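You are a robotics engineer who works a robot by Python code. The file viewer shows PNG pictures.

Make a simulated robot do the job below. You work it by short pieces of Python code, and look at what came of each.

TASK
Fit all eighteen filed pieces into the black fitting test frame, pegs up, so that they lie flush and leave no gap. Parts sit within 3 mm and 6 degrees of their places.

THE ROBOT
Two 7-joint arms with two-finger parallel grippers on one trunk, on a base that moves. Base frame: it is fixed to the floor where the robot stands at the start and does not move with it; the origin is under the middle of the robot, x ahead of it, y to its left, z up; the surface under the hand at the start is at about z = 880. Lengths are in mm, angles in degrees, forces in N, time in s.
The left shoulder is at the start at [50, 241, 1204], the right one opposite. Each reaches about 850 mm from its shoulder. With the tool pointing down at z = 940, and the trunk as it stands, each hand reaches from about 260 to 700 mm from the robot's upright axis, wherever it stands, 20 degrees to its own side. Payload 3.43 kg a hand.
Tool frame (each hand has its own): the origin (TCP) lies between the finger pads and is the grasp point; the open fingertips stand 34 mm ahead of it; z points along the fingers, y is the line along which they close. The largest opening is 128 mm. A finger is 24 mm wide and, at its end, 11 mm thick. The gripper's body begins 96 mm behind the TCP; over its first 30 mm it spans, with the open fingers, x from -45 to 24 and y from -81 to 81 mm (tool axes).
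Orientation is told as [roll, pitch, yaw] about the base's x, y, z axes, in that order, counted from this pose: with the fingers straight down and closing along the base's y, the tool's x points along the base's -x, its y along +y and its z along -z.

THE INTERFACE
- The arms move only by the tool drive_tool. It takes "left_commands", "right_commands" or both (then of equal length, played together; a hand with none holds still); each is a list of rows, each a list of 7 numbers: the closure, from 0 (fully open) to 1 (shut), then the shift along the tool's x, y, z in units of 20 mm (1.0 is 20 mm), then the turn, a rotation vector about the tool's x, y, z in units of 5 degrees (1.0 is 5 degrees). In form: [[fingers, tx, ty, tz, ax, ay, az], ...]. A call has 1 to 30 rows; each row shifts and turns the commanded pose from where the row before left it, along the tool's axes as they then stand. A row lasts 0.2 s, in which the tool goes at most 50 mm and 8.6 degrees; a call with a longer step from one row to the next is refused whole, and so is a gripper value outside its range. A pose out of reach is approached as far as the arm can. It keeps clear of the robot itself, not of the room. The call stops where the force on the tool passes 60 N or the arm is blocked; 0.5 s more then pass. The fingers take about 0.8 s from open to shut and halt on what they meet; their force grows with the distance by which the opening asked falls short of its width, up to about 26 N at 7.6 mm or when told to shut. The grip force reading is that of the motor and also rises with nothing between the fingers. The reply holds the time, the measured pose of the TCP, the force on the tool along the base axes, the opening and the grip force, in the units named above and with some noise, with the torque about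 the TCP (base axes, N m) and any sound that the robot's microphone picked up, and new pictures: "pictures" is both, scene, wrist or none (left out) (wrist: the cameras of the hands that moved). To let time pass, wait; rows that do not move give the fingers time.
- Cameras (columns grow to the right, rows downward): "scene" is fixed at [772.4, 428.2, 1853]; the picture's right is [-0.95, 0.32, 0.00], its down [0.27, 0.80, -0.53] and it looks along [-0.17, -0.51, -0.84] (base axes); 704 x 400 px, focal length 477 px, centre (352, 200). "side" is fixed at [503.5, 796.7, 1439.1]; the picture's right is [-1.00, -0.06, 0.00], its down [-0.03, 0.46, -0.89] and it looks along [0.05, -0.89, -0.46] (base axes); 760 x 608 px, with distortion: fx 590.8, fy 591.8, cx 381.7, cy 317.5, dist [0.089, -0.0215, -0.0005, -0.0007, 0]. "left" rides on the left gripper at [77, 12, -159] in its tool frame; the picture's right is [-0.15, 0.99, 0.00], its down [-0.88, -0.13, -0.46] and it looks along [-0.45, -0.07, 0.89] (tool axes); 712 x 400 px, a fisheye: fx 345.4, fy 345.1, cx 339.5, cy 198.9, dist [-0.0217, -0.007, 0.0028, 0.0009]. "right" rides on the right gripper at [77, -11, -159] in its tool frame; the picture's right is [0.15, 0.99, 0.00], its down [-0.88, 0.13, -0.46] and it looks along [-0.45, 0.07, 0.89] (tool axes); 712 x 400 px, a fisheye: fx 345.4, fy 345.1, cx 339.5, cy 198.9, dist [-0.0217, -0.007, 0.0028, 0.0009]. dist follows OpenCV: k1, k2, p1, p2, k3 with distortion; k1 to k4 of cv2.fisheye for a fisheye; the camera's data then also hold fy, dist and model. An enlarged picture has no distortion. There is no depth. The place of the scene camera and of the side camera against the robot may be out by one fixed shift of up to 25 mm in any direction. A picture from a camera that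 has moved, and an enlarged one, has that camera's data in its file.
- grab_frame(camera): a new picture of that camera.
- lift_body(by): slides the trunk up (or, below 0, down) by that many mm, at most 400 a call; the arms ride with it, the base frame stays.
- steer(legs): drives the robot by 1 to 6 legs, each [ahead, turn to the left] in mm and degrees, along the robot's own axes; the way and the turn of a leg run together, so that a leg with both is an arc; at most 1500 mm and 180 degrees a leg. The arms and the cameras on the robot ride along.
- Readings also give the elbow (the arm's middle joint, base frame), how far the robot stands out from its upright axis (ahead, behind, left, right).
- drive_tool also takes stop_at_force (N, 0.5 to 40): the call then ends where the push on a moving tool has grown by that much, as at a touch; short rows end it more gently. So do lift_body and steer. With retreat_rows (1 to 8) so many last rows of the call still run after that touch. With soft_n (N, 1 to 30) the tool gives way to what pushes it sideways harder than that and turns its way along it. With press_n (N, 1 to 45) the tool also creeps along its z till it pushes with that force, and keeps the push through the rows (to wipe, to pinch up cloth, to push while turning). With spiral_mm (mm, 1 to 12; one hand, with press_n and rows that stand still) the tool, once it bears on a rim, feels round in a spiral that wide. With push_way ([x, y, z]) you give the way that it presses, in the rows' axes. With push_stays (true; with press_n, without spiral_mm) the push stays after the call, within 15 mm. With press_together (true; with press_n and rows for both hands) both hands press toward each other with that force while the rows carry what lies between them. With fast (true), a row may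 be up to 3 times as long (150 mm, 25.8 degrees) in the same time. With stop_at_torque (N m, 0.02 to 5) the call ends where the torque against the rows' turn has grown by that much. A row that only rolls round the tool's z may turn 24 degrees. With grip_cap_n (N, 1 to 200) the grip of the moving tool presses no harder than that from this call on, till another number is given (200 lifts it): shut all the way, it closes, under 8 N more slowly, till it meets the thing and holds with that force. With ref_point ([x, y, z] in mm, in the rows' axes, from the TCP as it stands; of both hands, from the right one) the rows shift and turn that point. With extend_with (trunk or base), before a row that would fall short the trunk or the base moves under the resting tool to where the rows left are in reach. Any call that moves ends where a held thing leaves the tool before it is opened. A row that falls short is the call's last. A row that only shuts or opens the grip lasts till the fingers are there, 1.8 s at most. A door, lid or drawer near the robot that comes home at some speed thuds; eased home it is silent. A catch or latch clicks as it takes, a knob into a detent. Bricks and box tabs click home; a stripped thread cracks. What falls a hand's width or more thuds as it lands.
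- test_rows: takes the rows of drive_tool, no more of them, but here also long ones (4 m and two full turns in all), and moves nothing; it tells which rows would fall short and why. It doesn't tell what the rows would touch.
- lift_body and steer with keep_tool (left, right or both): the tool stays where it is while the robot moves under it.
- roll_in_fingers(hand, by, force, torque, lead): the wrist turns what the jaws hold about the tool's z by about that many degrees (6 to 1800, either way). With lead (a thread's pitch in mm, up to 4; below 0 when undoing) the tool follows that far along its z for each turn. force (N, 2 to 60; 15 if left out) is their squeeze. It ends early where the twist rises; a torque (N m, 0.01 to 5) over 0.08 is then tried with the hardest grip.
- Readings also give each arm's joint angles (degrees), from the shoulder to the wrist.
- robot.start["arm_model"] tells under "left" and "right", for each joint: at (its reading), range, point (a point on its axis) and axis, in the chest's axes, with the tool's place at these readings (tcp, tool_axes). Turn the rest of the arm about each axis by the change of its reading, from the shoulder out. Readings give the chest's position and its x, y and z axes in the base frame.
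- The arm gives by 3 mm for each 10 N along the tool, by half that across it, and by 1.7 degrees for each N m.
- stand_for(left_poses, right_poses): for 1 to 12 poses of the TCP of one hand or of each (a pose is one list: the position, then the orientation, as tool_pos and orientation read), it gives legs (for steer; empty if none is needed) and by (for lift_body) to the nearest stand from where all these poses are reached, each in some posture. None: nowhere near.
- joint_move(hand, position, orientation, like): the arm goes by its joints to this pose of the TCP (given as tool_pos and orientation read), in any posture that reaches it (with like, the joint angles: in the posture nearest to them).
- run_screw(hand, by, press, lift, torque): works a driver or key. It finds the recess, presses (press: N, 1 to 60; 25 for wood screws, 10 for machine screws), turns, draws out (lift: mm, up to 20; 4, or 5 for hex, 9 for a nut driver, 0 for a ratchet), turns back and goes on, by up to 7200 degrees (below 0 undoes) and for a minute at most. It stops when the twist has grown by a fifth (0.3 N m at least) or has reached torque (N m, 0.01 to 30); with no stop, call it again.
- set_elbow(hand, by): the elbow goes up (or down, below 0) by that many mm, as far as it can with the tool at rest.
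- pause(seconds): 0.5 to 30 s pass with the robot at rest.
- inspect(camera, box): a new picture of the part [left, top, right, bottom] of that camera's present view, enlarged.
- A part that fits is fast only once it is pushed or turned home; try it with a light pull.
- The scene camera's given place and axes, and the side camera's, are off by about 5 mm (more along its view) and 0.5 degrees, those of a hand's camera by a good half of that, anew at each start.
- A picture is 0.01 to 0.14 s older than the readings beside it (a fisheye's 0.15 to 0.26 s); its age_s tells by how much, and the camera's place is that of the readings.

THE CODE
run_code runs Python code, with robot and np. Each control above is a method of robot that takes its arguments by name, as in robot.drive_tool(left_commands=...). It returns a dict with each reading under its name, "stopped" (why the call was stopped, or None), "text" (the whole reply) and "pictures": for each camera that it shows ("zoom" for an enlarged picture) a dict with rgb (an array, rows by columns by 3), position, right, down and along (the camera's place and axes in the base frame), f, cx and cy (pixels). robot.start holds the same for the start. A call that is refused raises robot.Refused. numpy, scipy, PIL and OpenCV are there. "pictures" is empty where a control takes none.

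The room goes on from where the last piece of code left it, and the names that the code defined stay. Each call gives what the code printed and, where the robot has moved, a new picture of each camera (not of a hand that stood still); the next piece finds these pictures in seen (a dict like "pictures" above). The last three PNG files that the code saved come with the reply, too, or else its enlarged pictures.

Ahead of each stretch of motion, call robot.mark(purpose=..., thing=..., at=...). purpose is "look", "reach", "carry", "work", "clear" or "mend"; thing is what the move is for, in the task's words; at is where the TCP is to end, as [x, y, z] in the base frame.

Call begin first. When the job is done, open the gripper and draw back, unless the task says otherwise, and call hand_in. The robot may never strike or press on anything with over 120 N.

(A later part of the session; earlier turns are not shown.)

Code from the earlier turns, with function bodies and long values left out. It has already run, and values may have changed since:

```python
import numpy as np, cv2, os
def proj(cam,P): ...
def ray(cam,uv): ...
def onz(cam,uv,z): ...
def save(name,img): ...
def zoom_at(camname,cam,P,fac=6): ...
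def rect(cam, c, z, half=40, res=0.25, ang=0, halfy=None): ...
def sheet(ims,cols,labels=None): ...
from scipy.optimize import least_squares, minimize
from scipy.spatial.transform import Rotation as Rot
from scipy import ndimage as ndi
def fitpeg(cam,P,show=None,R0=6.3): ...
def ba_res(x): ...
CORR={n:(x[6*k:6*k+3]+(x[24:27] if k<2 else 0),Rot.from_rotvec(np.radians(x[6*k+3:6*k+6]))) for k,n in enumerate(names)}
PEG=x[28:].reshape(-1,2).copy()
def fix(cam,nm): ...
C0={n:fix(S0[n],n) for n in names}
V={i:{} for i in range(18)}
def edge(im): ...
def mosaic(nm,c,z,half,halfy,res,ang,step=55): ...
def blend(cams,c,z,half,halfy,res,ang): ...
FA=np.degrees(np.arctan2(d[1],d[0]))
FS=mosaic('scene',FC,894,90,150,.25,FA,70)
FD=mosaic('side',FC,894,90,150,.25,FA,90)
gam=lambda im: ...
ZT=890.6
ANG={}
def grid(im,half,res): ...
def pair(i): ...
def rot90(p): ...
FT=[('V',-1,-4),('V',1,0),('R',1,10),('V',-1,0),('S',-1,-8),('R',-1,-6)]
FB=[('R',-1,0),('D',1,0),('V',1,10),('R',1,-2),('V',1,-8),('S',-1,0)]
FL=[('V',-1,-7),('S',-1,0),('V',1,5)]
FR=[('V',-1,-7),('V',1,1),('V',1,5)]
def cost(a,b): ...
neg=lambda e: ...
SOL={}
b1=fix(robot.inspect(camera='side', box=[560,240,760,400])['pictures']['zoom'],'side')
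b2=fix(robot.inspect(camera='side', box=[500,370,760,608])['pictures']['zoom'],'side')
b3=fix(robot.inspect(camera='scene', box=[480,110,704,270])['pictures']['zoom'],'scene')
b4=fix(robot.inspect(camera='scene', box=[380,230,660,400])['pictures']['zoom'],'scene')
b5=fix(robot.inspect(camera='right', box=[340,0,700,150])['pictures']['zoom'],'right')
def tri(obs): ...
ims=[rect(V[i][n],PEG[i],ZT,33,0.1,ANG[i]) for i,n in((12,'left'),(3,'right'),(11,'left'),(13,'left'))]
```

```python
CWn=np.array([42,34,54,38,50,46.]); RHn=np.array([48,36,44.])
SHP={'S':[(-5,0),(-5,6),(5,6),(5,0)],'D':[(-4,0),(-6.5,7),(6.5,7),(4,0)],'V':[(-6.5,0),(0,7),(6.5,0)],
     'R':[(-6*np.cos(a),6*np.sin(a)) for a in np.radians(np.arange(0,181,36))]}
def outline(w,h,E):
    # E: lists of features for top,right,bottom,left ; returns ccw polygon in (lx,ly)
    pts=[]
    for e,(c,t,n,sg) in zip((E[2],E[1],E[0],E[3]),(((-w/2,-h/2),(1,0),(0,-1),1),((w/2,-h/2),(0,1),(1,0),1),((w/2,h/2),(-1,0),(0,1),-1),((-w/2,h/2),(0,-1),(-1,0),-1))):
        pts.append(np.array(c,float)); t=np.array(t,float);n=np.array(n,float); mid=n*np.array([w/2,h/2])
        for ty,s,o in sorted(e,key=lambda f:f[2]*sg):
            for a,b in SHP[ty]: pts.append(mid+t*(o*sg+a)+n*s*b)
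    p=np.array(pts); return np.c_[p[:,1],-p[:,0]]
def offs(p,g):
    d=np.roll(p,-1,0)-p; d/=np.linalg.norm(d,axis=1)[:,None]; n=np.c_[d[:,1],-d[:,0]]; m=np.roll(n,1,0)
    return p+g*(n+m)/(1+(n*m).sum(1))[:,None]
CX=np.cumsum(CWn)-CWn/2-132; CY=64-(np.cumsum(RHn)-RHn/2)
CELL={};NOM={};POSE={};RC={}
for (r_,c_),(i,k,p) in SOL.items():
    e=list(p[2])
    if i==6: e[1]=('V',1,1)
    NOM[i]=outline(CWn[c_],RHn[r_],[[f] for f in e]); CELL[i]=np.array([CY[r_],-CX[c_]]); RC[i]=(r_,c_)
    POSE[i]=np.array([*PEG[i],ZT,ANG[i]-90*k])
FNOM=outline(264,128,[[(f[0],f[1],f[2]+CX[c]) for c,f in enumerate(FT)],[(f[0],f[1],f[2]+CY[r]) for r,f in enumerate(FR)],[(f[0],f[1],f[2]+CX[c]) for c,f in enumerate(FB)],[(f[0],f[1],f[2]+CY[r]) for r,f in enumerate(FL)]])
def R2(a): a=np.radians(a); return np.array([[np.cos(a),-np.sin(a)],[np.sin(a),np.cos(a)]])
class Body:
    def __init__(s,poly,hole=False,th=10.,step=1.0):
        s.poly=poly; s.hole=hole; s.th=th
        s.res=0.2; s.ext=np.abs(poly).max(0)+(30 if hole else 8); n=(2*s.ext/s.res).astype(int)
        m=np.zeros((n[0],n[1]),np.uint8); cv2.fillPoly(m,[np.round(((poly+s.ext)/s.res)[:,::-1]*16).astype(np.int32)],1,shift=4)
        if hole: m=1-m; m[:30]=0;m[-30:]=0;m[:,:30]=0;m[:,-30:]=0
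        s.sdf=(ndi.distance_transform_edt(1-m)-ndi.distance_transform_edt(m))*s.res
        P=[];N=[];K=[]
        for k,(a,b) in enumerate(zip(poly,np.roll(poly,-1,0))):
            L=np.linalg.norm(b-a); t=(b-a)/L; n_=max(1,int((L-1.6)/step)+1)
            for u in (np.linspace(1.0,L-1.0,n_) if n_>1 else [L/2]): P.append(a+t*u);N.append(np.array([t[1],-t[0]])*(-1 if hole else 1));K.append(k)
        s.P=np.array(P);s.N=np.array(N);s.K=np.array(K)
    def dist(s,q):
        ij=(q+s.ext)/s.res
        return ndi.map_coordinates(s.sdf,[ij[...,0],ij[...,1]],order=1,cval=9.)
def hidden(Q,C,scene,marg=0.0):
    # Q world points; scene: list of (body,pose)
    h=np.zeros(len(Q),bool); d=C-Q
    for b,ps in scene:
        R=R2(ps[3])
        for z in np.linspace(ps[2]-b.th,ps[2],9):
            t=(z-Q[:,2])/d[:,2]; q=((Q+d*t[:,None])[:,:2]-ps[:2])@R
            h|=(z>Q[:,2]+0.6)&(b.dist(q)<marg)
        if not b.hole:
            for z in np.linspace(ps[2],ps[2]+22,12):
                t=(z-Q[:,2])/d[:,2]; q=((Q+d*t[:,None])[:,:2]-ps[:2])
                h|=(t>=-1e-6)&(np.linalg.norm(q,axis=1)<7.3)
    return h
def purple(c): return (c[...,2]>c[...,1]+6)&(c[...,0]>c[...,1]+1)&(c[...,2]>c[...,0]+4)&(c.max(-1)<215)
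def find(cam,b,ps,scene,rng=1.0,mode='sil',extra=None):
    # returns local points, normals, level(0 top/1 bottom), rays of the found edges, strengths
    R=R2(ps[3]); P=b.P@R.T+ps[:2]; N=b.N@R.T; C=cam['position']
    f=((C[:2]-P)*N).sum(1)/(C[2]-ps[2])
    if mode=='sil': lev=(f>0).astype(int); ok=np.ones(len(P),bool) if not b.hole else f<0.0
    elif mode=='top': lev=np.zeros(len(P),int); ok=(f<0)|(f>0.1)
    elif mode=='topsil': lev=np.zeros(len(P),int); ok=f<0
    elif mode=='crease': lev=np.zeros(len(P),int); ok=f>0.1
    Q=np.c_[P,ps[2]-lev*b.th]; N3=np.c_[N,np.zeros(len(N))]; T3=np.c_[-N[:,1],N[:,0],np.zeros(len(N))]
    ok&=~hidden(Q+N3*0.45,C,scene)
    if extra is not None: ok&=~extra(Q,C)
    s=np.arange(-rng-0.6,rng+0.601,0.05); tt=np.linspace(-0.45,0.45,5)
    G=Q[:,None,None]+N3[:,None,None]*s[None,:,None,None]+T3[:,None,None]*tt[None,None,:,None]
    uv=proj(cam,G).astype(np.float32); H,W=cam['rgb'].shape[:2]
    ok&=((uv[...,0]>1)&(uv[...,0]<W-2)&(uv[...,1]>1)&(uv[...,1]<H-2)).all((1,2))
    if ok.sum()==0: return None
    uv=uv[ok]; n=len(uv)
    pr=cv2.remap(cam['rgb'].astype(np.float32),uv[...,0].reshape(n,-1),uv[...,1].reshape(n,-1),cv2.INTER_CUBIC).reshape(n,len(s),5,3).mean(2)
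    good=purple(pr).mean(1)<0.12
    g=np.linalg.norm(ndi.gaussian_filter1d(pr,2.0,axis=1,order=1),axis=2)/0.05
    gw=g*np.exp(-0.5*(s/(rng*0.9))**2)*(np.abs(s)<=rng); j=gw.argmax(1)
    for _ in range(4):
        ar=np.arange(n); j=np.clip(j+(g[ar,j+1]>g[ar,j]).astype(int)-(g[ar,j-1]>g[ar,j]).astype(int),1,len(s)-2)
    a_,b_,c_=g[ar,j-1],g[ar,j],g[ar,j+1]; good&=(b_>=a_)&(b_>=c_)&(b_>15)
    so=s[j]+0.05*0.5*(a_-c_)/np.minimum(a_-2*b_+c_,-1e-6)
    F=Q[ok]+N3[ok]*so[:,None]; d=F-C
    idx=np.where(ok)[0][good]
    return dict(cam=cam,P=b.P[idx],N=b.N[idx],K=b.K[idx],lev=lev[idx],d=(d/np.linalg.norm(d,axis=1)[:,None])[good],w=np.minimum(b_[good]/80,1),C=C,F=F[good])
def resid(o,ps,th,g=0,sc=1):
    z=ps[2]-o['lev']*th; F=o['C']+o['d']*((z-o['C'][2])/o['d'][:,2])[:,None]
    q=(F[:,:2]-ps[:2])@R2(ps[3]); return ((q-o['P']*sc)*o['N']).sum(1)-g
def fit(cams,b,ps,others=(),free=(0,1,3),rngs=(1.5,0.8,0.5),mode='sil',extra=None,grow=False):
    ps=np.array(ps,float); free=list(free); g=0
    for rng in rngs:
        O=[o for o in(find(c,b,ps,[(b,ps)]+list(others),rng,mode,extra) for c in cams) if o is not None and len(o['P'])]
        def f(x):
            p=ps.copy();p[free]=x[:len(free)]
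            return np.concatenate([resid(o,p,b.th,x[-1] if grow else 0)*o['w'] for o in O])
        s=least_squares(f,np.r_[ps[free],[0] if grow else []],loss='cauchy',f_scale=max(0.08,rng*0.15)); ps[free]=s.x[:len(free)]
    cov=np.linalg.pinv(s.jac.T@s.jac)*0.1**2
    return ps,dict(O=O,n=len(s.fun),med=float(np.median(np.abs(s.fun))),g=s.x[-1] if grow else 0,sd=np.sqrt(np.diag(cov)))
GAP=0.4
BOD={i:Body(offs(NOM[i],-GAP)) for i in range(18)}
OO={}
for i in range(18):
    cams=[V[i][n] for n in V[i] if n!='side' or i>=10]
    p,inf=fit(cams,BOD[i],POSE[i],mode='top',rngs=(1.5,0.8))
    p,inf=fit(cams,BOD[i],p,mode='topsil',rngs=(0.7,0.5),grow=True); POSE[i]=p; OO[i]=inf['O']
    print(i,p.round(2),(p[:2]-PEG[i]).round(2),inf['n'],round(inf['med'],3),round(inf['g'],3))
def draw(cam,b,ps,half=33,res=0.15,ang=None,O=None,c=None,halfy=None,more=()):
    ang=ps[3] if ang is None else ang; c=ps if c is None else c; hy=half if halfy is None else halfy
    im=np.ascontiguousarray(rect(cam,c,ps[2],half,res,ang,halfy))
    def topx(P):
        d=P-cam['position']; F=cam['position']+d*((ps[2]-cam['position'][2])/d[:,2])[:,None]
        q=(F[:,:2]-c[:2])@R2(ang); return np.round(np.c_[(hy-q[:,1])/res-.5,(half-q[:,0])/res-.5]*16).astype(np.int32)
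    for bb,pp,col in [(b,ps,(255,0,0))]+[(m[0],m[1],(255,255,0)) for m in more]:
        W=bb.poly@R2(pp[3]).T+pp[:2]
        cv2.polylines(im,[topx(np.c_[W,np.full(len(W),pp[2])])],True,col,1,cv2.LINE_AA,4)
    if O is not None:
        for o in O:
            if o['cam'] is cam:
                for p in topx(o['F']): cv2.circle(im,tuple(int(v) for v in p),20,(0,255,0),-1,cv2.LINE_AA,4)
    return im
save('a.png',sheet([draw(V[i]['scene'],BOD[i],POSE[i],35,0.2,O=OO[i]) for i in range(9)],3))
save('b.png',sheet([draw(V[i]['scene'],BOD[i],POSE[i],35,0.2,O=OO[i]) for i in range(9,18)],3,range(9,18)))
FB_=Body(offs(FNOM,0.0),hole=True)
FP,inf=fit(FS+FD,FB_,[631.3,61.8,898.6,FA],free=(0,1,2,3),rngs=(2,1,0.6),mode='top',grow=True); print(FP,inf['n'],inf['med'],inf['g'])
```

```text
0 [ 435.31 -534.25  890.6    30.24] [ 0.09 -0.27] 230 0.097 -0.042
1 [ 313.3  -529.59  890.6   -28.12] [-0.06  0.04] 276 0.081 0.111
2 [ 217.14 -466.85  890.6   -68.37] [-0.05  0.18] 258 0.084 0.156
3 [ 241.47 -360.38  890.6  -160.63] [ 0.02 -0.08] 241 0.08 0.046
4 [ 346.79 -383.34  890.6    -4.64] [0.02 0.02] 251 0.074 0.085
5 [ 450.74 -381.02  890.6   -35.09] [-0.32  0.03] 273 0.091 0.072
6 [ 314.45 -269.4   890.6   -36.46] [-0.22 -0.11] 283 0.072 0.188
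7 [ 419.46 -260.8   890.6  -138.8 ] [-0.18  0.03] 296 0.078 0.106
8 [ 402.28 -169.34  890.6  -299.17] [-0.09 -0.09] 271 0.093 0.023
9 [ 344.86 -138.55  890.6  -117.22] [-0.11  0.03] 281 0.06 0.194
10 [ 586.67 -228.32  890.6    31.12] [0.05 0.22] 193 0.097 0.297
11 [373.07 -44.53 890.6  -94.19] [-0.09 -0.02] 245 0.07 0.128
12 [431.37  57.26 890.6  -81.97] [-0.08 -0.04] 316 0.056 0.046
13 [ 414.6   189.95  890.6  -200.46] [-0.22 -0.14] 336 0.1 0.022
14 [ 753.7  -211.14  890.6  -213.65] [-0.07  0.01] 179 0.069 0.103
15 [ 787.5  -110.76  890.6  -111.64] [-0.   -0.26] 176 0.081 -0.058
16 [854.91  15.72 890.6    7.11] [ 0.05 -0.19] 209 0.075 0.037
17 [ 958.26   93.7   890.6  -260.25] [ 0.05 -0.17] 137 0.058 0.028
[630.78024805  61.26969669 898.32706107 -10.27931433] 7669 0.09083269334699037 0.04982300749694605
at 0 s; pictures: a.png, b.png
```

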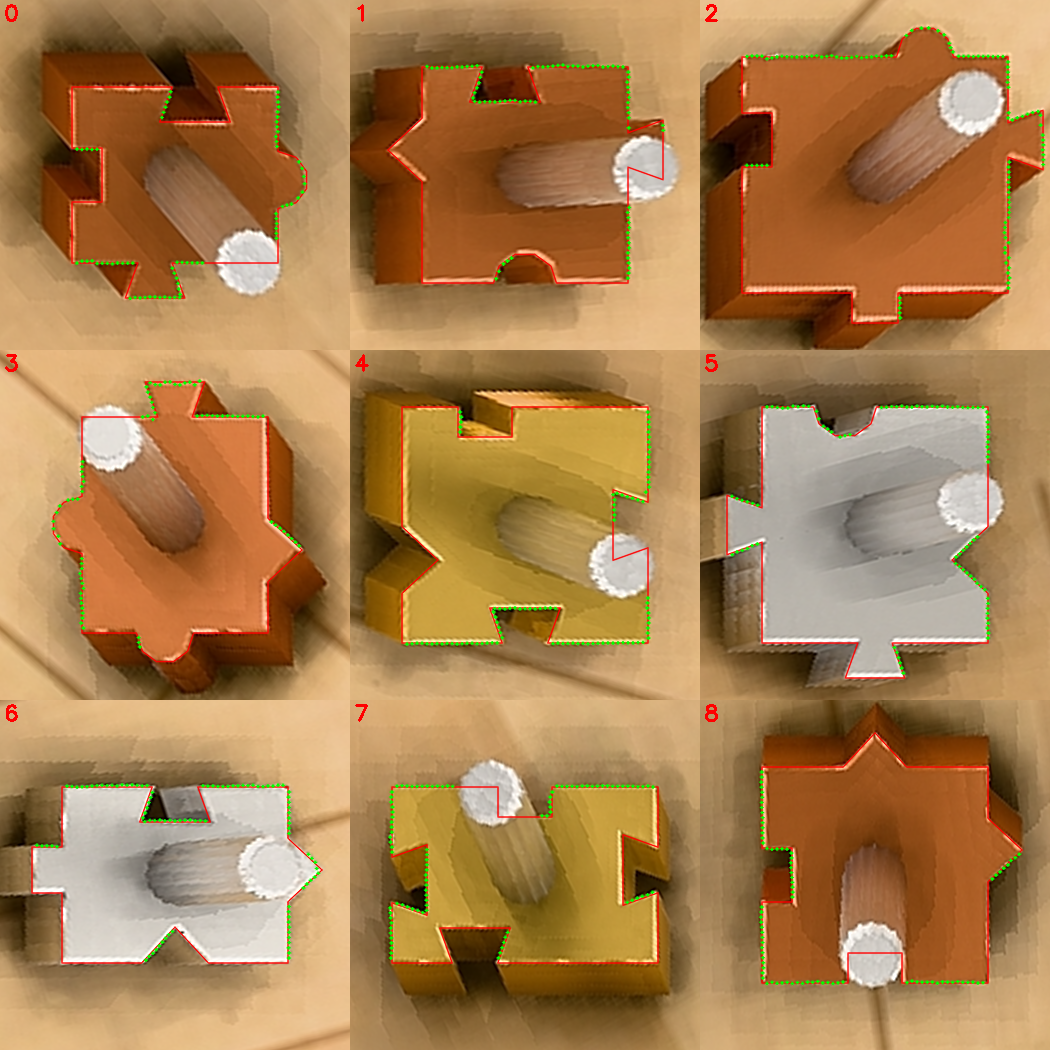

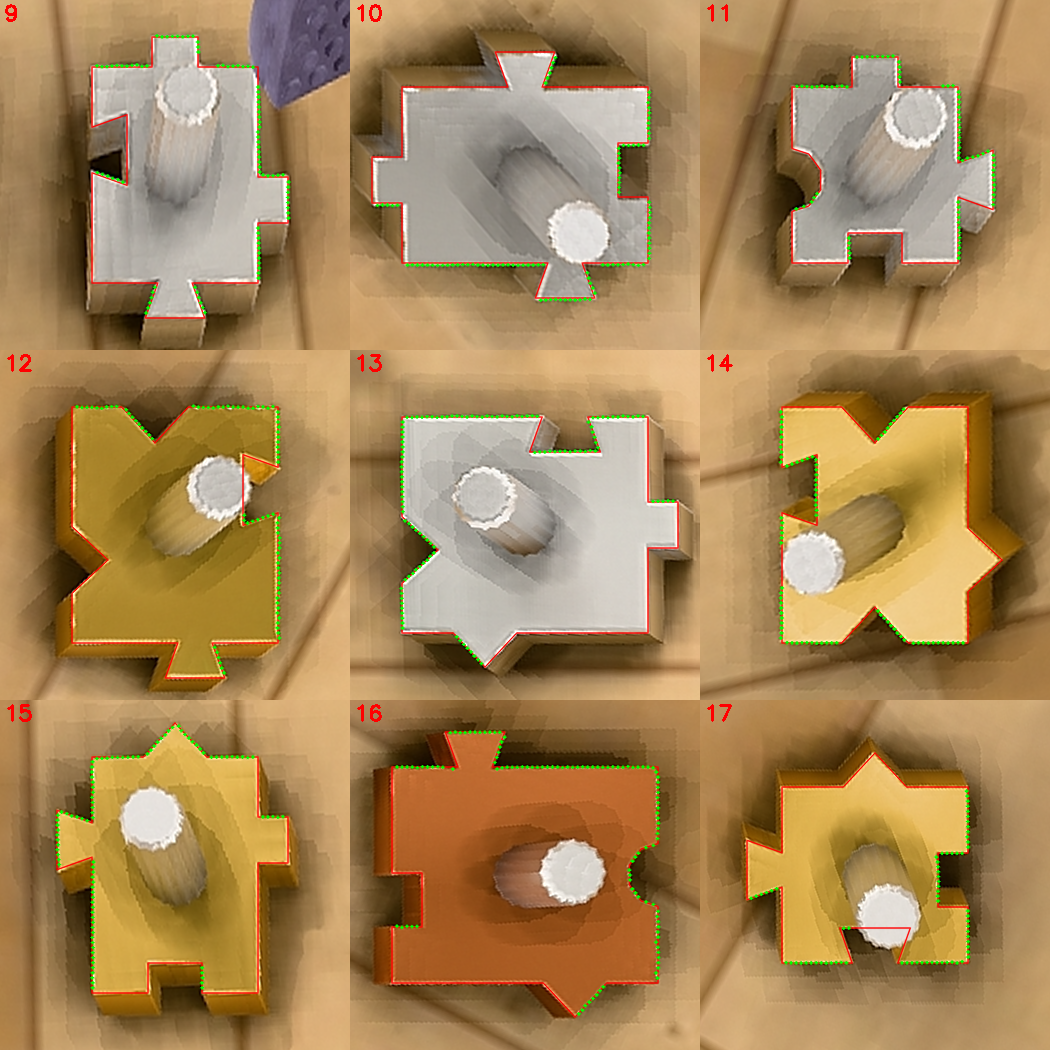

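```python
for i in(2,8,12,14,16):
    out=[]
    for th in(9,9.5,10,10.5,11):
        b=Body(BOD[i].poly,th=th); O=[find(V[i][n],b,POSE[i],[(b,POSE[i])],0.8,'sil') for n in('scene','side')]
        r=np.concatenate([resid(o,POSE[i],th)[o['lev']==1] for o in O]); out.append(round(float(np.median(r)),2))
    print(i,out)
for mode in('topsil','crease'):
  for cs,nm in((FS,'scene'),(FD,'side')):
    O=[o for o in(find(c,FB_,FP,[(FB_,FP)],0.8,mode) for c in cs) if o is not None]
    K=np.concatenate([o['K'] for o in O]); r=np.concatenate([resid(o,FP,10) for o in O])
    print(mode,nm,{int(k):round(float(np.median(r[K==k])),2) for k in np.unique(K) if (K==k).sum()>3})
print(FNOM.round(1).tolist())
AM=robot.start['arm_model']
def fk(h,q):
    m=AM[h]; R=np.eye(3);t=np.zeros(3); el=None; ax=[];pt=[]
    for j in range(7):
        a=np.array(m['axis'][j]);a=a/np.linalg.norm(a);p=np.array(m['point'][j])
        ax.append(R@a);pt.append(R@p+t)
        Rj=Rot.from_rotvec(a*np.radians(q[j]-m['at'][j])).as_matrix(); t=t+R@(p-Rj@p);R=R@Rj
    return R@np.array(m['tcp'])+t,R@np.array(m['tool_axes']).T,np.array(pt),np.array(ax)
R0=np.diag([-1.,1,-1])
def Rof(o): return Rot.from_euler('xyz',o,degrees=True).as_matrix()@R0
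def oof(R): return Rot.from_matrix(R@R0.T).as_euler('xyz',degrees=True)
for h in('left','right'):
    p,R,pt,ax=fk(h,AM[h]['at']); print(h,np.linalg.norm(pt[3]-pt[1]),np.linalg.norm(pt[5]-pt[3]),np.linalg.norm(p-pt[5]))
    print([round(np.linalg.norm(fk(h,np.r_[AM[h]['at'][:3],e,AM[h]['at'][4:]])[2][5]-pt[1])) for e in(2,10,20,30,40,60,120,144)])
```

```text
2 [-0.23, -0.55, -0.22, 0.05, 0.11]
8 [0.02, -0.24, -0.44, -0.13, -0.11]
12 [0.03, -0.15, -0.26, -0.34, -0.49]
14 [0.03, -0.31, -0.48, -0.3, -0.26]
16 [0.03, -0.12, -0.21, -0.02, -0.26]
topsil scene {4: -0.36, 5: 0.02, 7: -0.25, 11: -0.21, 14: -0.49, 15: -0.19, 20: -0.51, 25: -0.72, 37: 0.1, 38: -0.6, 39: -0.61, 40: 0.05, 43: 0.1, 44: -0.96, 45: 0.06, 47: 0.09, 48: -0.39, 50: 0.09, 53: 0.03, 54: -0.11, 55: -0.37, 56: 0.09, 58: 0.03, 59: 0.09, 60: 0.15, 62: 0.05, 63: 0.11, 64: -0.14, 65: 0.08, 66: 0.09, 68: 0.07, 69: -0.29, 70: 0.1, 71: -0.12, 72: 0.17, 73: 0.11}
topsil side {0: -0.07, 3: 0.23, 4: -0.05, 5: 0.04, 6: -0.12, 7: -0.39, 8: -0.03, 10: -0.08, 11: -0.06, 13: -0.1, 14: -0.38, 15: -0.07, 16: 0.21, 19: 0.01, 20: -0.3, 22: 0.03, 24: -0.06, 26: 0.1, 39: -0.83, 44: -0.77, 48: -0.72, 54: -0.44, 55: -0.46, 58: -0.36, 60: -0.08, 63: 0.04, 64: -0.08, 65: -0.1, 66: 0.01, 67: -0.09, 68: -0.04, 70: 0.0, 71: -0.3, 72: 0.17, 73: -0.01}
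crease scene {0: 0.08, 1: -0.38, 2: -0.16, 3: -0.57, 6: -0.43, 8: 0.09, 9: -0.31, 10: 0.12, 12: 0.24, 13: 0.07, 16: 0.29, 17: 0.32, 18: 0.34, 19: 0.11, 21: 0.47, 22: 0.05, 23: -0.07, 24: 0.09, 26: 0.15, 27: 0.1, 28: -0.08, 29: -0.29, 30: 0.09, 31: 0.52, 32: -0.18, 33: 0.06, 34: -0.1, 35: 0.36, 36: 0.18, 41: -0.16, 42: -0.08, 46: 0.4, 49: -0.4, 51: 0.2, 52: -0.44, 57: -0.02, 61: -0.22}
crease side {1: -0.09, 2: -0.63, 9: -0.16, 12: -0.47, 17: -0.24, 18: 0.67, 21: -0.22, 23: -0.46, 27: -0.27, 28: 0.03, 29: 0.52, 30: -0.3, 31: -0.11, 32: -0.09, 33: -0.31, 34: -0.66, 35: -0.27, 36: -0.39, 37: 0.01, 40: -0.91, 41: -0.74, 42: -0.55, 43: 0.0, 45: -0.05, 46: -0.75, 47: 0.0, 49: 0.4, 50: 0.0, 51: 0.29, 52: 0.26, 53: 0.03, 56: -0.0, 57: 0.06, 59: -0.01, 61: -0.12, 62: 0.01, 69: 0.01}
[[-64.0, 132.0], [-64.0, 117.0], [-60.5, 115.9], [-58.3, 112.9], [-58.3, 109.1], [-60.5, 106.1], [-64.0, 105.0], [-64.0, 77.0], [-71.0, 79.5], [-71.0, 66.5], [-64.0, 69.0], [-64.0, 25.5], [-71.0, 19.0], [-64.0, 12.5], [-64.0, -9.0], [-67.5, -10.1], [-69.7, -13.1], [-69.7, -16.9], [-67.5, -19.9], [-64.0, -21.0], [-64.0, -46.5], [-71.0, -53.0], [-64.0, -59.5], [-64.0, -104.0], [-58.0, -104.0], [-58.0, -114.0], [-64.0, -114.0], [-64.0, -132.0], [-43.5, -132.0], [-37.0, -139.0], [-30.5, -132.0], [-7.5, -132.0], [-1.0, -139.0], [5.5, -132.0], [26.5, -132.0], [33.0, -125.0], [39.5, -132.0], [64.0, -132.0], [64.0, -109.0], [60.5, -107.9], [58.3, -104.9], [58.3, -101.1], [60.5, -98.1], [64.0, -97.0], [64.0, -58.0], [58.0, -58.0], [58.0, -48.0], [64.0, -48.0], [64.0, -23.5], [57.0, -17.0], [64.0, -10.5], [64.0, 13.0], [67.5, 14.1], [69.7, 17.1], [69.7, 20.9], [67.5, 23.9], [64.0, 25.0], [64.0, 66.5], [71.0, 73.0], [64.0, 79.5], [64.0, 108.5], [57.0, 115.0], [64.0, 121.5], [64.0, 132.0], [39.5, 132.0], [33.0, 125.0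], [26.5, 132.0], [3.0, 132.0], [3.0, 126.0], [-7.0, 126.0], [-7.0, 132.0], [-30.5, 132.0], [-37.0, 139.0], [-43.5, 132.0]]
left 310.6424793874785 300.6689375376179 236.00016949146456
[611, 611, 608, 600, 587, 548, 340, 227]
right 310.63267696750773 300.7272518412656 236.0000847457475
[611, 611, 608, 600, 587, 548, 340, 227]
at 0 s; pictures: none, as the robot has not moved
```

```python
TGT={i:np.r_[FP[:2]+R2(FP[3])@CELL[i],FP[2],FP[3]] for i in range(18)}
nT=np.array([0.9338,-0.3577]); BODY=np.array([(75,100),(75,-100),(60,150),(60,-150),(50,195),(50,-195)])
PP=np.array([POSE[i][:2] for i in range(18)]); TT=np.array([TGT[i][:2] for i in range(18)])
def marg(x,y,h):
    out=[]
    for s in(1,-1):
        S=np.array([x,y])+R2(h)@[50,241*s]
        a=np.hypot(np.linalg.norm(PP-S,axis=1),30);b=np.hypot(np.linalg.norm(TT-S,axis=1),20)
        loc=(PP-[x,y])@R2(h)
        m=np.minimum.reduce([605-a,605-b,a-235,b-235,np.linalg.norm(PP-[x,y],axis=1)-260,loc[:,0]-120])
        out.append(m)
    return np.array(out)
clear=lambda x,y,h:264-((BODY@R2(h).T+[x,y])@nT).max()
res=[]
for x_ in range(40,200,10):
  for y_ in range(-60,140,10):
    hs=[h for h in range(-70,40,5) if clear(x_,y_,h)>35]
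    M={h:marg(x_,y_,h) for h in hs}
    for h1 in hs:
      for h2 in hs:
        if h1>h2:
            m=np.maximum(M[h1].max(0),M[h2].max(0)); m17=m[17]; m[17]+=45
            res.append((m.min(),x_,y_,h1,h2,m17,min(clear(x_,y_,h1),clear(x_,y_,h2))))
res.sort(reverse=True)
for r in res[:12]: print(np.round(r))
_,x_,y_,h1,h2,_,_=res[0]
print(np.vstack([np.arange(18),marg(x_,y_,h1),marg(x_,y_,h2)]).round().astype(int).T)
print('start stands');print(np.vstack([np.arange(18),marg(0,0,0),marg(0,0,-25)]).round().astype(int).T)
```

```text
[ 25. 120. 130.  -5. -60. -11.  37.]
[ 20. 110. 130.  -5. -65. -11.  36.]
[ 19. 120. 110.  -5. -55. -18.  41.]
[ 18. 110. 130.  -5. -60. -21.  46.]
[ 16. 110. 120.  -5. -60. -19.  43.]
[ 15. 130.  90.  -5. -50. -18.  36.]
[ 14. 130. 100.  -5. -50. -19.  40.]
[ 14. 120. 100.  -5. -55. -17.  37.]
[ 13. 120. 120.  -5. -55. -20.  44.]
[ 12. 130. 130.  -5. -55. -13.  39.]
[ 12. 130. 130. -10. -55. -13.  39.]
[ 12. 100. 130.  -5. -65. -21.  46.]
[[   0 -328   29 -142 -136]
 [   1 -299   59 -134 -101]
 [   2 -229   29  -83 -143]
 [   3 -123   30   26  -51]
 [   4 -161   83   14 -119]
 [   5 -186   99    8 -110]
 [   6  -43   -6  125  -68]
 [   7  -63   74   69 -104]
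 [   8   29   26   93  -29]
 [   9   77  -35   23  -84]
 [  10 -109  121  100  -78]
 [  11   47    2   19 -120]
 [  12   60   -4  -64 -174]
 [  13   41   41 -165  -39]
 [  14 -202   -8   25 -232]
 [  15 -159  -34   66 -250]
 [  16 -146 -114   31 -315]
 [  17 -210 -231  -11 -425]]
start stands
[[   0 -261 -122 -182 -211]
 [   1 -210  -94 -141 -181]
 [   2 -123  -99  -63 -195]
 [   3  -27   -7   39 -101]
 [   4  -87  -48  -10 -148]
 [   5 -136  -25  -49 -127]
 [   6  -24   12   82  -89]
 [   7  -19  -67   71 -160]
 [   8   14   47  120  -53]
 [   9   43  -67  112 -156]
 [  10 -109  -13   -8 -112]
 [  11    3  -96   97 -187]
 [  12  -40 -152   61 -244]
 [  13   27   20   34  -77]
 [  14 -232 -100 -127 -206]
 [  15 -213 -145 -106 -249]
 [  16 -231 -240 -126 -342]
 [  17 -316 -363 -213 -464]]
at 0 s; pictures: none, as the robot has not moved
```

```python
LOG=[]
def brief(r,h='left'):
    print('t',r['t'],'stop',r['stopped'],'pos',r[h+'_tool_pos'],'ori',r[h+'_orientation'],'F',r[h+'_wrist_force'],'T',r[h+'_ft_torque'],'open',r[h+'_opening'],r[h+'_gripper_force'],'q',r[h+'_joint angles'],'chest',r['chest position'])
robot.mark(purpose='reach',thing='filed pieces (face the table)',at=[435,-72,1185])
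r=robot.steer(legs=[[0,-20]]); print(r['text']); LAST=r
```

```text
t: 1.7
left_tool_pos: [435.0, -73.0, 1186.5]
left_orientation: [0.0, 0.0, -20.1]
left_wrist_force: [-0.4, 0.9, 0.3]
left_ft_torque: [0.0, 0.02, 0.01]
left_opening: 127.9
left_gripper_force: 0.1
left_joint angles: [124.7, 22.7, -97.1, 87.3, 121.7, -98.1, 65.0]
left_elbow: [388.9, 219.8, 1366.3]
right_tool_pos: [173.4, -329.3, 1118.0]
right_orientation: [0.0, -0.2, -20.2]
right_wrist_force: [-0.3, 0.8, 0.9]
right_ft_torque: [0.0, -0.01, 0.03]
right_opening: 127.8
right_gripper_force: 0.1
right_joint angles: [-13.3, 122.3, 41.2, 134.8, 129.2, -84.0, 58.3]
right_elbow: [-73.3, -500.2, 1370.4]
trunk travel left (down, up): [-375.0, 26.0]
robot x, y, heading: [2.4, 0.6, -20.0]
stands out: [479.0, 280.0, 405.0, 566.0]
chest position: [0.4, 0.3, 1204.2]
chest axes: [[0.9389, -0.3443, 0.0], [0.3443, 0.9389, 0.0001], [-0.0001, -0.0001, 1.0]]
at 2 s; pictures: scene, right, left, side
```

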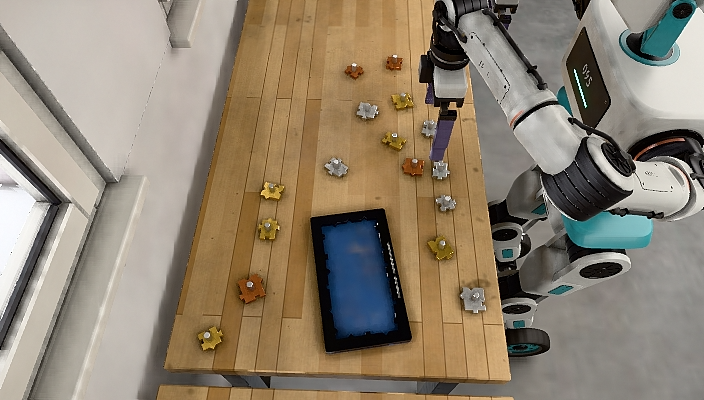

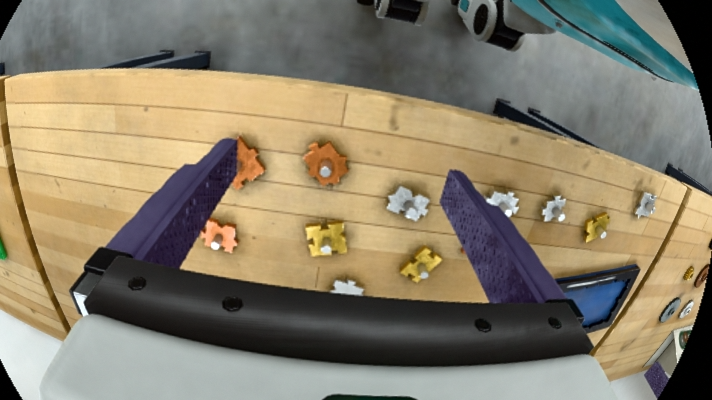

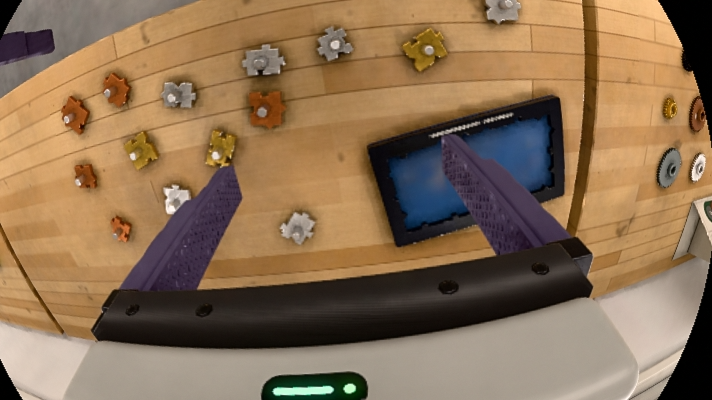

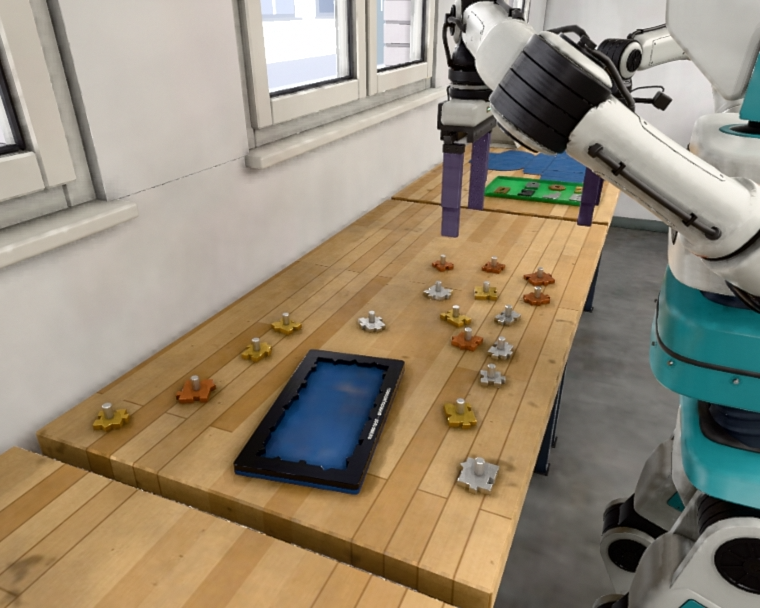

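```python
from scipy.spatial.transform import Slerp
def Ry(yaw,tilt=0): # tilt>0: fingers lean toward the yaw direction
    return Rot.from_euler('z',yaw,degrees=True).as_matrix()@Rot.from_euler('y',-tilt,degrees=True).as_matrix()@R0
def Sm(u,a=0.3):
    u=np.clip(u,0,1); v=1/(1-a)
    return np.where(u<a,v*u*u/(2*a),np.where(u>1-a,1-v*(1-u)**2/(2*a),v*(u-a/2)))
clo=lambda w:float(np.clip(1-w/128,0,1))
def torows(p,R,poses,grips):
    rows=[]
    for (q,Q),g in zip(poses,grips):
        rows.append([float(g)]+list(map(float,R.T@(q-p)/20))+list(map(float,np.degrees(Rot.from_matrix(R.T@Q).as_rotvec())/5))); p,R=q,Q
    return rows
# state: x,y,z,yaw,tilt
CMD={'left':np.array([435.0,-72.6,1186.0,-20.1,0]),'right':np.array([174,-329.5,1118,-20.1,0])}; GR={'left':0.,'right':0.}
def path(a,b,zc=None,up=0,down=0,N=None):
    a=np.array(a,float);b=np.array(b,float); zc=max(a[2],b[2]) if zc is None else zc
    n=int(np.ceil(max(np.linalg.norm(b[:2]-a[:2])/44/0.75,np.hypot(b[3]-a[3],b[4]-a[4])/8.3/0.8,3))) if N is None else N
    n=min(n,30-up-down); T=n+up+down; k=np.arange(1,T+1)
    o=a+(b-a)*Sm((k-up)/n,0.25)[:,None]; o[:,3:]=a[3:]+(b-a)[3:]*Sm((k-up)/n,0.2)[:,None]
    nu=max(up+2,np.ceil(abs(zc-a[2])/22)); nd=max(down+2,np.ceil(abs(zc-b[2])/22))
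    o[:,2]=a[2]+(zc-a[2])*Sm(k/min(nu,T))+(b[2]-zc)*Sm((k-(T-min(nd,T)))/min(nd,T))
    return o
def mkrows(h,st,grips):
    a=CMD[h]; grips=np.broadcast_to(grips,len(st))
    return torows(a[:3],Ry(a[3],a[4]),[(s[:3],Ry(s[3],s[4])) for s in st],grips)
def run(st,grips,h='left',other=None,test=True,**kw):
    global LAST
    st=np.array(st,float); cm={h+'_commands':mkrows(h,st,grips)}
    if other is not None: cm['right_commands']=mkrows('right',other,GR['right'])
    if test:
        t=robot.test_rows(**cm)
        if VERB: print('test:',t['text'])
        if not okrows(t): print('NOT RUN',t['text']); return None
    r=robot.drive_tool(**cm,**kw); LAST=r; CMD[h]=st[-1].copy(); GR[h]=float(np.broadcast_to(grips,len(st))[-1])
    if other is not None: CMD['right']=np.array(other[-1])
    LOG.append((CMD[h].copy(),{k:v for k,v in r.items() if k!='pictures'}))
    print('cmd',CMD[h].round(2)); brief(r,h); return r
VERB=True
st=path(CMD['left'],[*POSE[11][:2],960,-20,0],N=9,down=2)
pr=np.r_[R2(-20)@[170,-390],1118,-20.1,0]
ot=CMD['right']+(pr-CMD['right'])*Sm(np.arange(1,len(st)+1)/len(st))[:,None]
print(st.round(0))
t=robot.test_rows(left_commands=mkrows('left',st,clo(30)),right_commands=mkrows('right',ot,0)); print(t)
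```

```text
[[ 433.  -72. 1182.  -20.    0.]
 [ 427.  -69. 1168.  -20.    0.]
 [ 418.  -65. 1146.  -20.    0.]
 [ 409.  -61. 1117.  -20.    0.]
 [ 399.  -56. 1088.  -20.    0.]
 [ 390.  -52. 1058.  -20.    0.]
 [ 381.  -48. 1029.  -20.    0.]
 [ 375.  -45. 1000.  -20.    0.]
 [ 373.  -45.  978.  -20.    0.]
 [ 373.  -45.  964.  -20.    0.]
 [ 373.  -45.  960.  -20.    0.]]
{'stopped': None, 'text': 'every row is in reach', 'every row is in reach': '', 'pictures': {}}
at 2 s; pictures: scene, side
```

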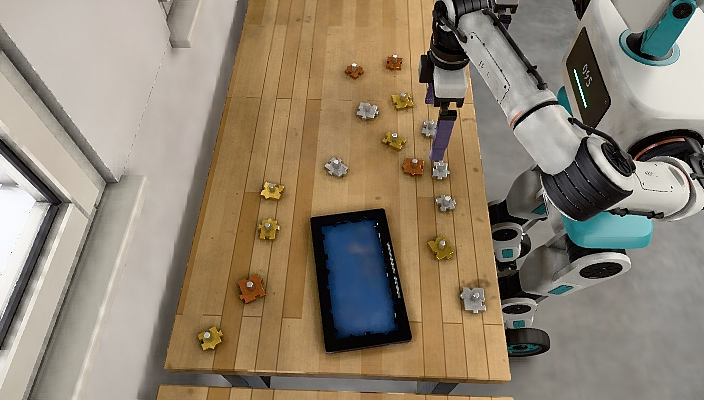

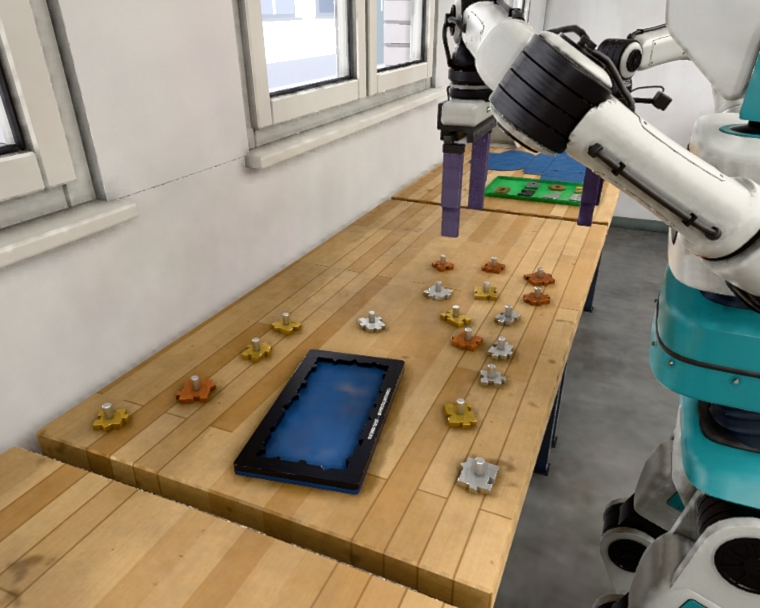

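```python
okrows=lambda t:t['text'].startswith('every row is in reach'); VERB=False
CAMP=np.array([77,12,-159.])
def wcam(h='left'): return robot.grab_frame(camera=h)['pictures'][h]
def move_cam(c,x):
    c=dict(c); R=Rot.from_rotvec(np.radians(x[3:6])); c['position']=c['position']+x[:3]
    for k in('right','down','along'): c[k]=R.apply(c[k])
    return c
def zoomP(c,P,wpx=59,name='left'):
    u,v=proj(c,P); H,W=c['rgb'].shape[:2]; u=np.clip(u,wpx,W-wpx); v=np.clip(v,wpx,H-wpx)
    return robot.inspect(camera=name,box=[float(u-wpx),float(v-wpx),float(u+wpx),float(v+wpx)])['pictures']['zoom']
def fitcam(cams,scene,use,x0=np.zeros(6),prior=None,rngs=(2.5,1.2,0.6),mode='topsil',extra=None,sig=0.1):
    # cams share one pose; use: indices in scene; returns the 6-dof correction
    x=np.array(x0,float); x0=x.copy()
    for rng in rngs:
        cc=[move_cam(c,x) for c in cams]; O=[]
        for c in cc:
            for k in use:
                b,ps=scene[k]; uv=proj(c,np.r_[ps[:3]]); H,W=c['rgb'].shape[:2]
                if not b.hole and not(-300<uv[0]<W+300 and -300<uv[1]<H+300): continue
                near=[s for s in scene if s[0].hole or b.hole or np.linalg.norm(s[1][:2]-ps[:2])<90]
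                o=find(c,b,ps,near,rng,mode,extra)
                if o is not None and len(o['P']): o['b']=b;o['ps']=ps;O.append(o)
        Rc=Rot.from_rotvec(np.radians(x[3:6])).inv(); xc=x.copy()
        def f(y):
            R=Rot.from_rotvec(np.radians(y[3:6]))*Rc; r=[]
            for o in O:
                q=dict(o);q['d']=R.apply(o['d']);q['C']=o['C']+y[:3]-xc[:3]; r.append(resid(q,o['ps'],o['b'].th)*o['w'])
            r=np.concatenate(r); fs=max(0.08,rng*0.15); r=np.sign(r)*fs*np.sqrt(np.log1p((r/fs)**2))
            return np.r_[r,(y-x0)/prior*sig*3] if prior is not None else r
        s=least_squares(f,x); x=s.x
    return x,dict(O=O,n=len(s.fun),med=float(np.median(np.abs(s.fun))),sd=np.sqrt(np.diag(np.linalg.pinv(s.jac.T@s.jac)))*sig)
c=wcam(); print(c['position'],seen['left']['position'] if 'left' in seen else None, LAST['pictures'].keys())
ids=[2,3,6,4,9,8,11,12,10,1]
zs=[zoomP(c,POSE[i][:3],35) for i in ids]; print(zs[0]['position'],zs[0]['f'],zs[5]['f'])
SC=[(BOD[i],POSE[i]) for i in range(18)]
x1,inf=fitcam(zs,SC,ids,np.r_[R2(-20)@CORR['left'][0][:2],CORR['left'][0][2],-.1,-.1,0],rngs=(3,1.5,0.7,0.5)); print(x1.round(2),inf['n'],inf['med'],inf['sd'].round(3))
HE=[({k:v for k,v in c.items() if k!='rgb'},x1,inf['sd'])]
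x0_,inf0=fitcam([V[i]['left'] for i in(0,4,6,7,8,9,11,12,13)],SC,[0,4,6,7,8,9,11,12,13],rngs=(0.7,0.5)); print(x0_.round(2),CORR['left'][0],np.degrees(CORR['left'][1].as_rotvec()))
robot.mark(purpose='reach',thing='filed piece (small silver, for row 2 column 2)',at=[*map(float,POSE[11][:2]),928])
r=run(st,np.linspace(0.1,clo(30),len(st)),other=ot)
c=wcam(); z=zoomP(c,POSE[11][:3]); save('a.png',draw(z,BOD[11],POSE[11],40,0.1))
```

```text
[ 366.3  -35.5 1345.3] [ 366.3  -35.5 1345.3] dict_keys(['scene'])
[ 366.3  -35.5 1345.3] 1376.2 2656.1
[-0.82  1.88  0.14 -0.18  0.06  0.01] 1371 0.07164584623373352 [0.054 0.038 0.031 0.005 0.006 0.002]
[-0.34  0.26 -0.33 -0.02 -0.05 -0.01] [-1.00644383  0.32486793  1.72954042] [-0.10658591 -0.09606516 -0.02858247]
cmd [373.07 -44.53 960.   -20.     0.  ]
t 6.1 stop None pos [374.1, -44.7, 960.0] ori [0.0, 0.0, -20.0] F [0.4, -0.7, 0.4] T [0.01, -0.01, -0.02] open 29.9 0.1 q [108.6, 27.9, -111.5, 117.5, 99.3, -71.6, 85.1] chest [0.4, 0.3, 1203.9]
at 6 s; pictures: scene, right, left, side, a.png
```

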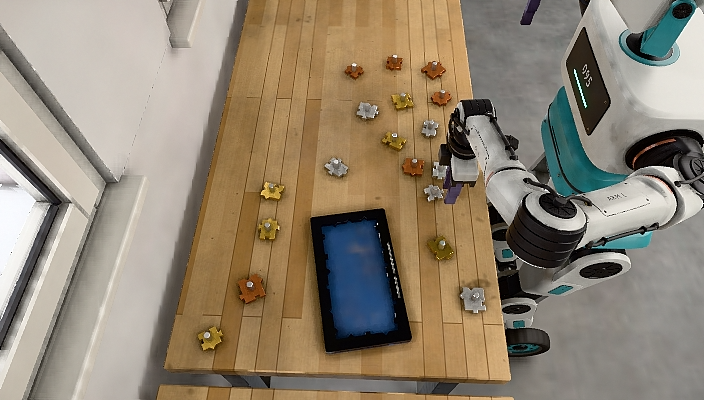

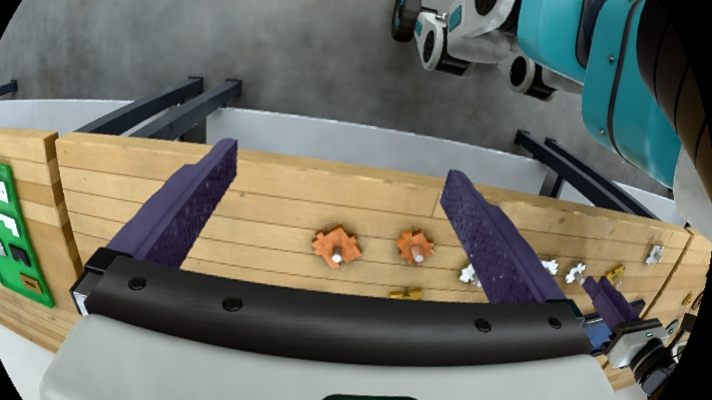

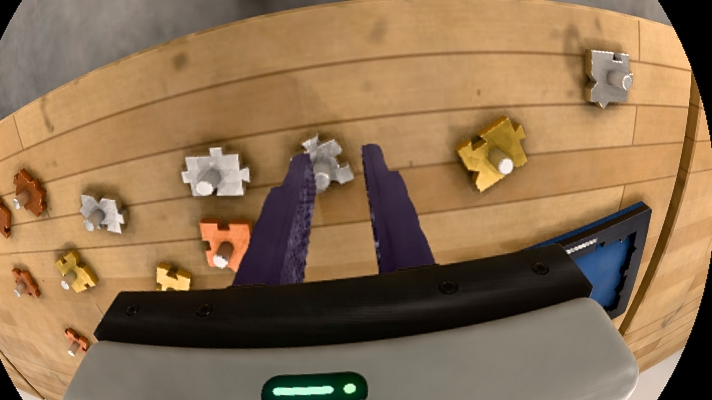

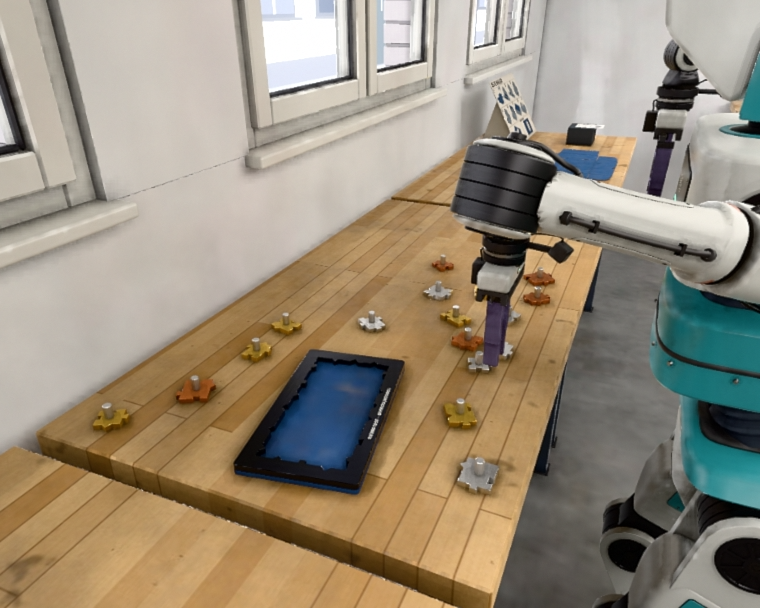

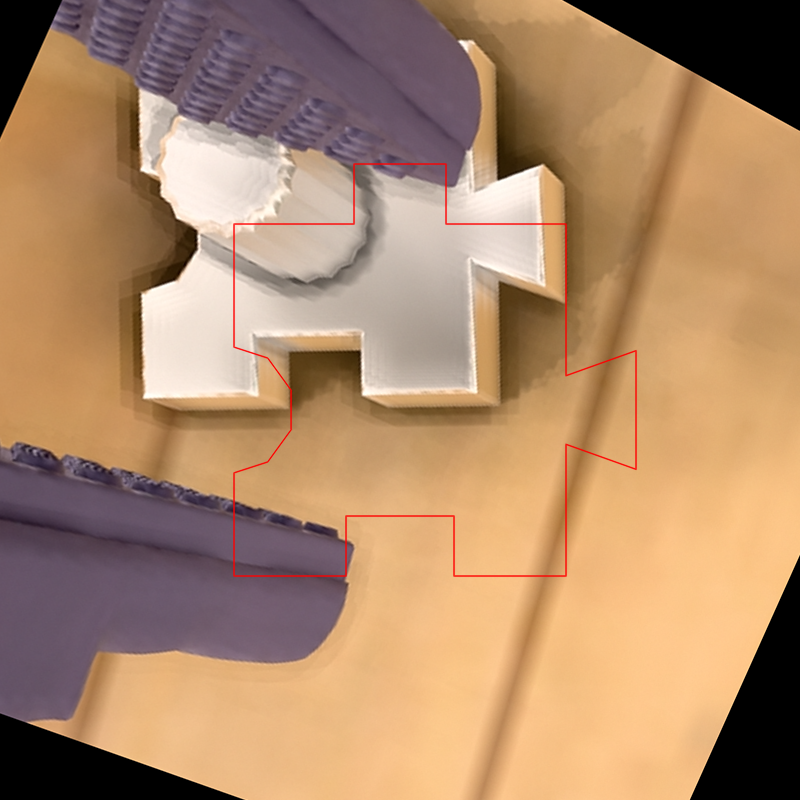

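```python
print(LAST['text'])
p=POSE[11].copy(); p[:2]+=R2(p[3])@[18,9.3]
zs1=fix(zoom_at('scene',C0['scene'],np.r_[p[:2],905]),'scene'); zs2=fix(zoom_at('side',C0['side'],np.r_[p[:2],915]),'side')
pn,inf=fit([zs1,zs2],BOD[11],p,free=(0,1,2,3),mode='top',rngs=(3,1.5,0.7)); print(pn,inf['n'],inf['med'])
def mark3(cam,P,col=(255,0,0)):
    im=cam['rgb'].copy()
    for q in proj(cam,np.array(P)): cv2.circle(im,(int(q[0]),int(q[1])),3,col,-1)
    return im
a=CMD['left']; Rm=Ry(a[3]); tips=[a[:3]+Rm@np.array([sx*12,sy*15,34]) for sx in(-1,1) for sy in(-1,1)]
save('a.png',mark3(zs1,tips)); save('b.png',mark3(zs2,tips))
ids=[9,8,12,13,6,7]; zs=[zoomP(c,POSE[i][:3],45) for i in ids]
SC=[(BOD[i],POSE[i]) for i in range(18)]
x2,inf=fitcam(zs,SC,ids,x1,rngs=(3,1.5,0.7,0.5)); print(x2.round(2),inf['n'],inf['med'],inf['sd'].round(3))
HE.append(({k:v for k,v in c.items() if k!='rgb'},x2,inf['sd']))
z=zoomP(c,pn[:3]); pw,inf=fit([move_cam(z,x2)],BOD[11],pn,mode='top'); print(pw,inf['n'],inf['med'])
```

```text
t: 6.1
left_tool_pos: [374.1, -44.7, 960.0]
left_orientation: [0.0, 0.0, -20.0]
left_wrist_force: [0.4, -0.7, 0.4]
left_ft_torque: [0.01, -0.01, -0.02]
left_opening: 29.9
left_gripper_force: 0.1
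left_joint angles: [108.6, 27.9, -111.5, 117.5, 99.3, -71.6, 85.1]
left_elbow: [428.7, 234.0, 1288.2]
right_tool_pos: [25.2, -426.1, 1117.1]
right_orientation: [0.0, -0.1, -20.3]
right_wrist_force: [-0.6, 0.4, 0.3]
right_ft_torque: [-0.02, -0.01, 0.01]
right_opening: 127.8
right_gripper_force: 0.0
right_joint angles: [60.9, 131.6, -32.9, 140.6, 128.5, -95.0, 20.6]
right_elbow: [-271.8, -415.2, 1313.9]
left joints allow a turn about the tool's z of: [250.0, -90.0]
right joints allow a turn about the tool's z of: [160.0, -200.0]
trunk travel left (down, up): [-375.0, 26.0]
robot x, y, heading: [2.4, 0.6, -20.1]
stands out: [410.0, 280.0, 435.0, 552.0]
chest position: [0.4, 0.3, 1203.9]
chest axes: [[0.9387, -0.3447, 0.0], [0.3447, 0.9387, 0.0001], [0.0, -0.0001, 1.0]]
[383.26683122 -61.70291304 893.05023028 -91.42747392] 126 0.09462734049011792
[-1.43  0.06 -0.1   0.   -0.17 -0.03] 490 0.055939968650032756 [0.097 0.047 0.039 0.007 0.023 0.004]
[383.78878473 -61.84053941 893.05023028 -91.19736692] 46 0.07966061593669797
at 6 s; pictures: a.png, b.png
```

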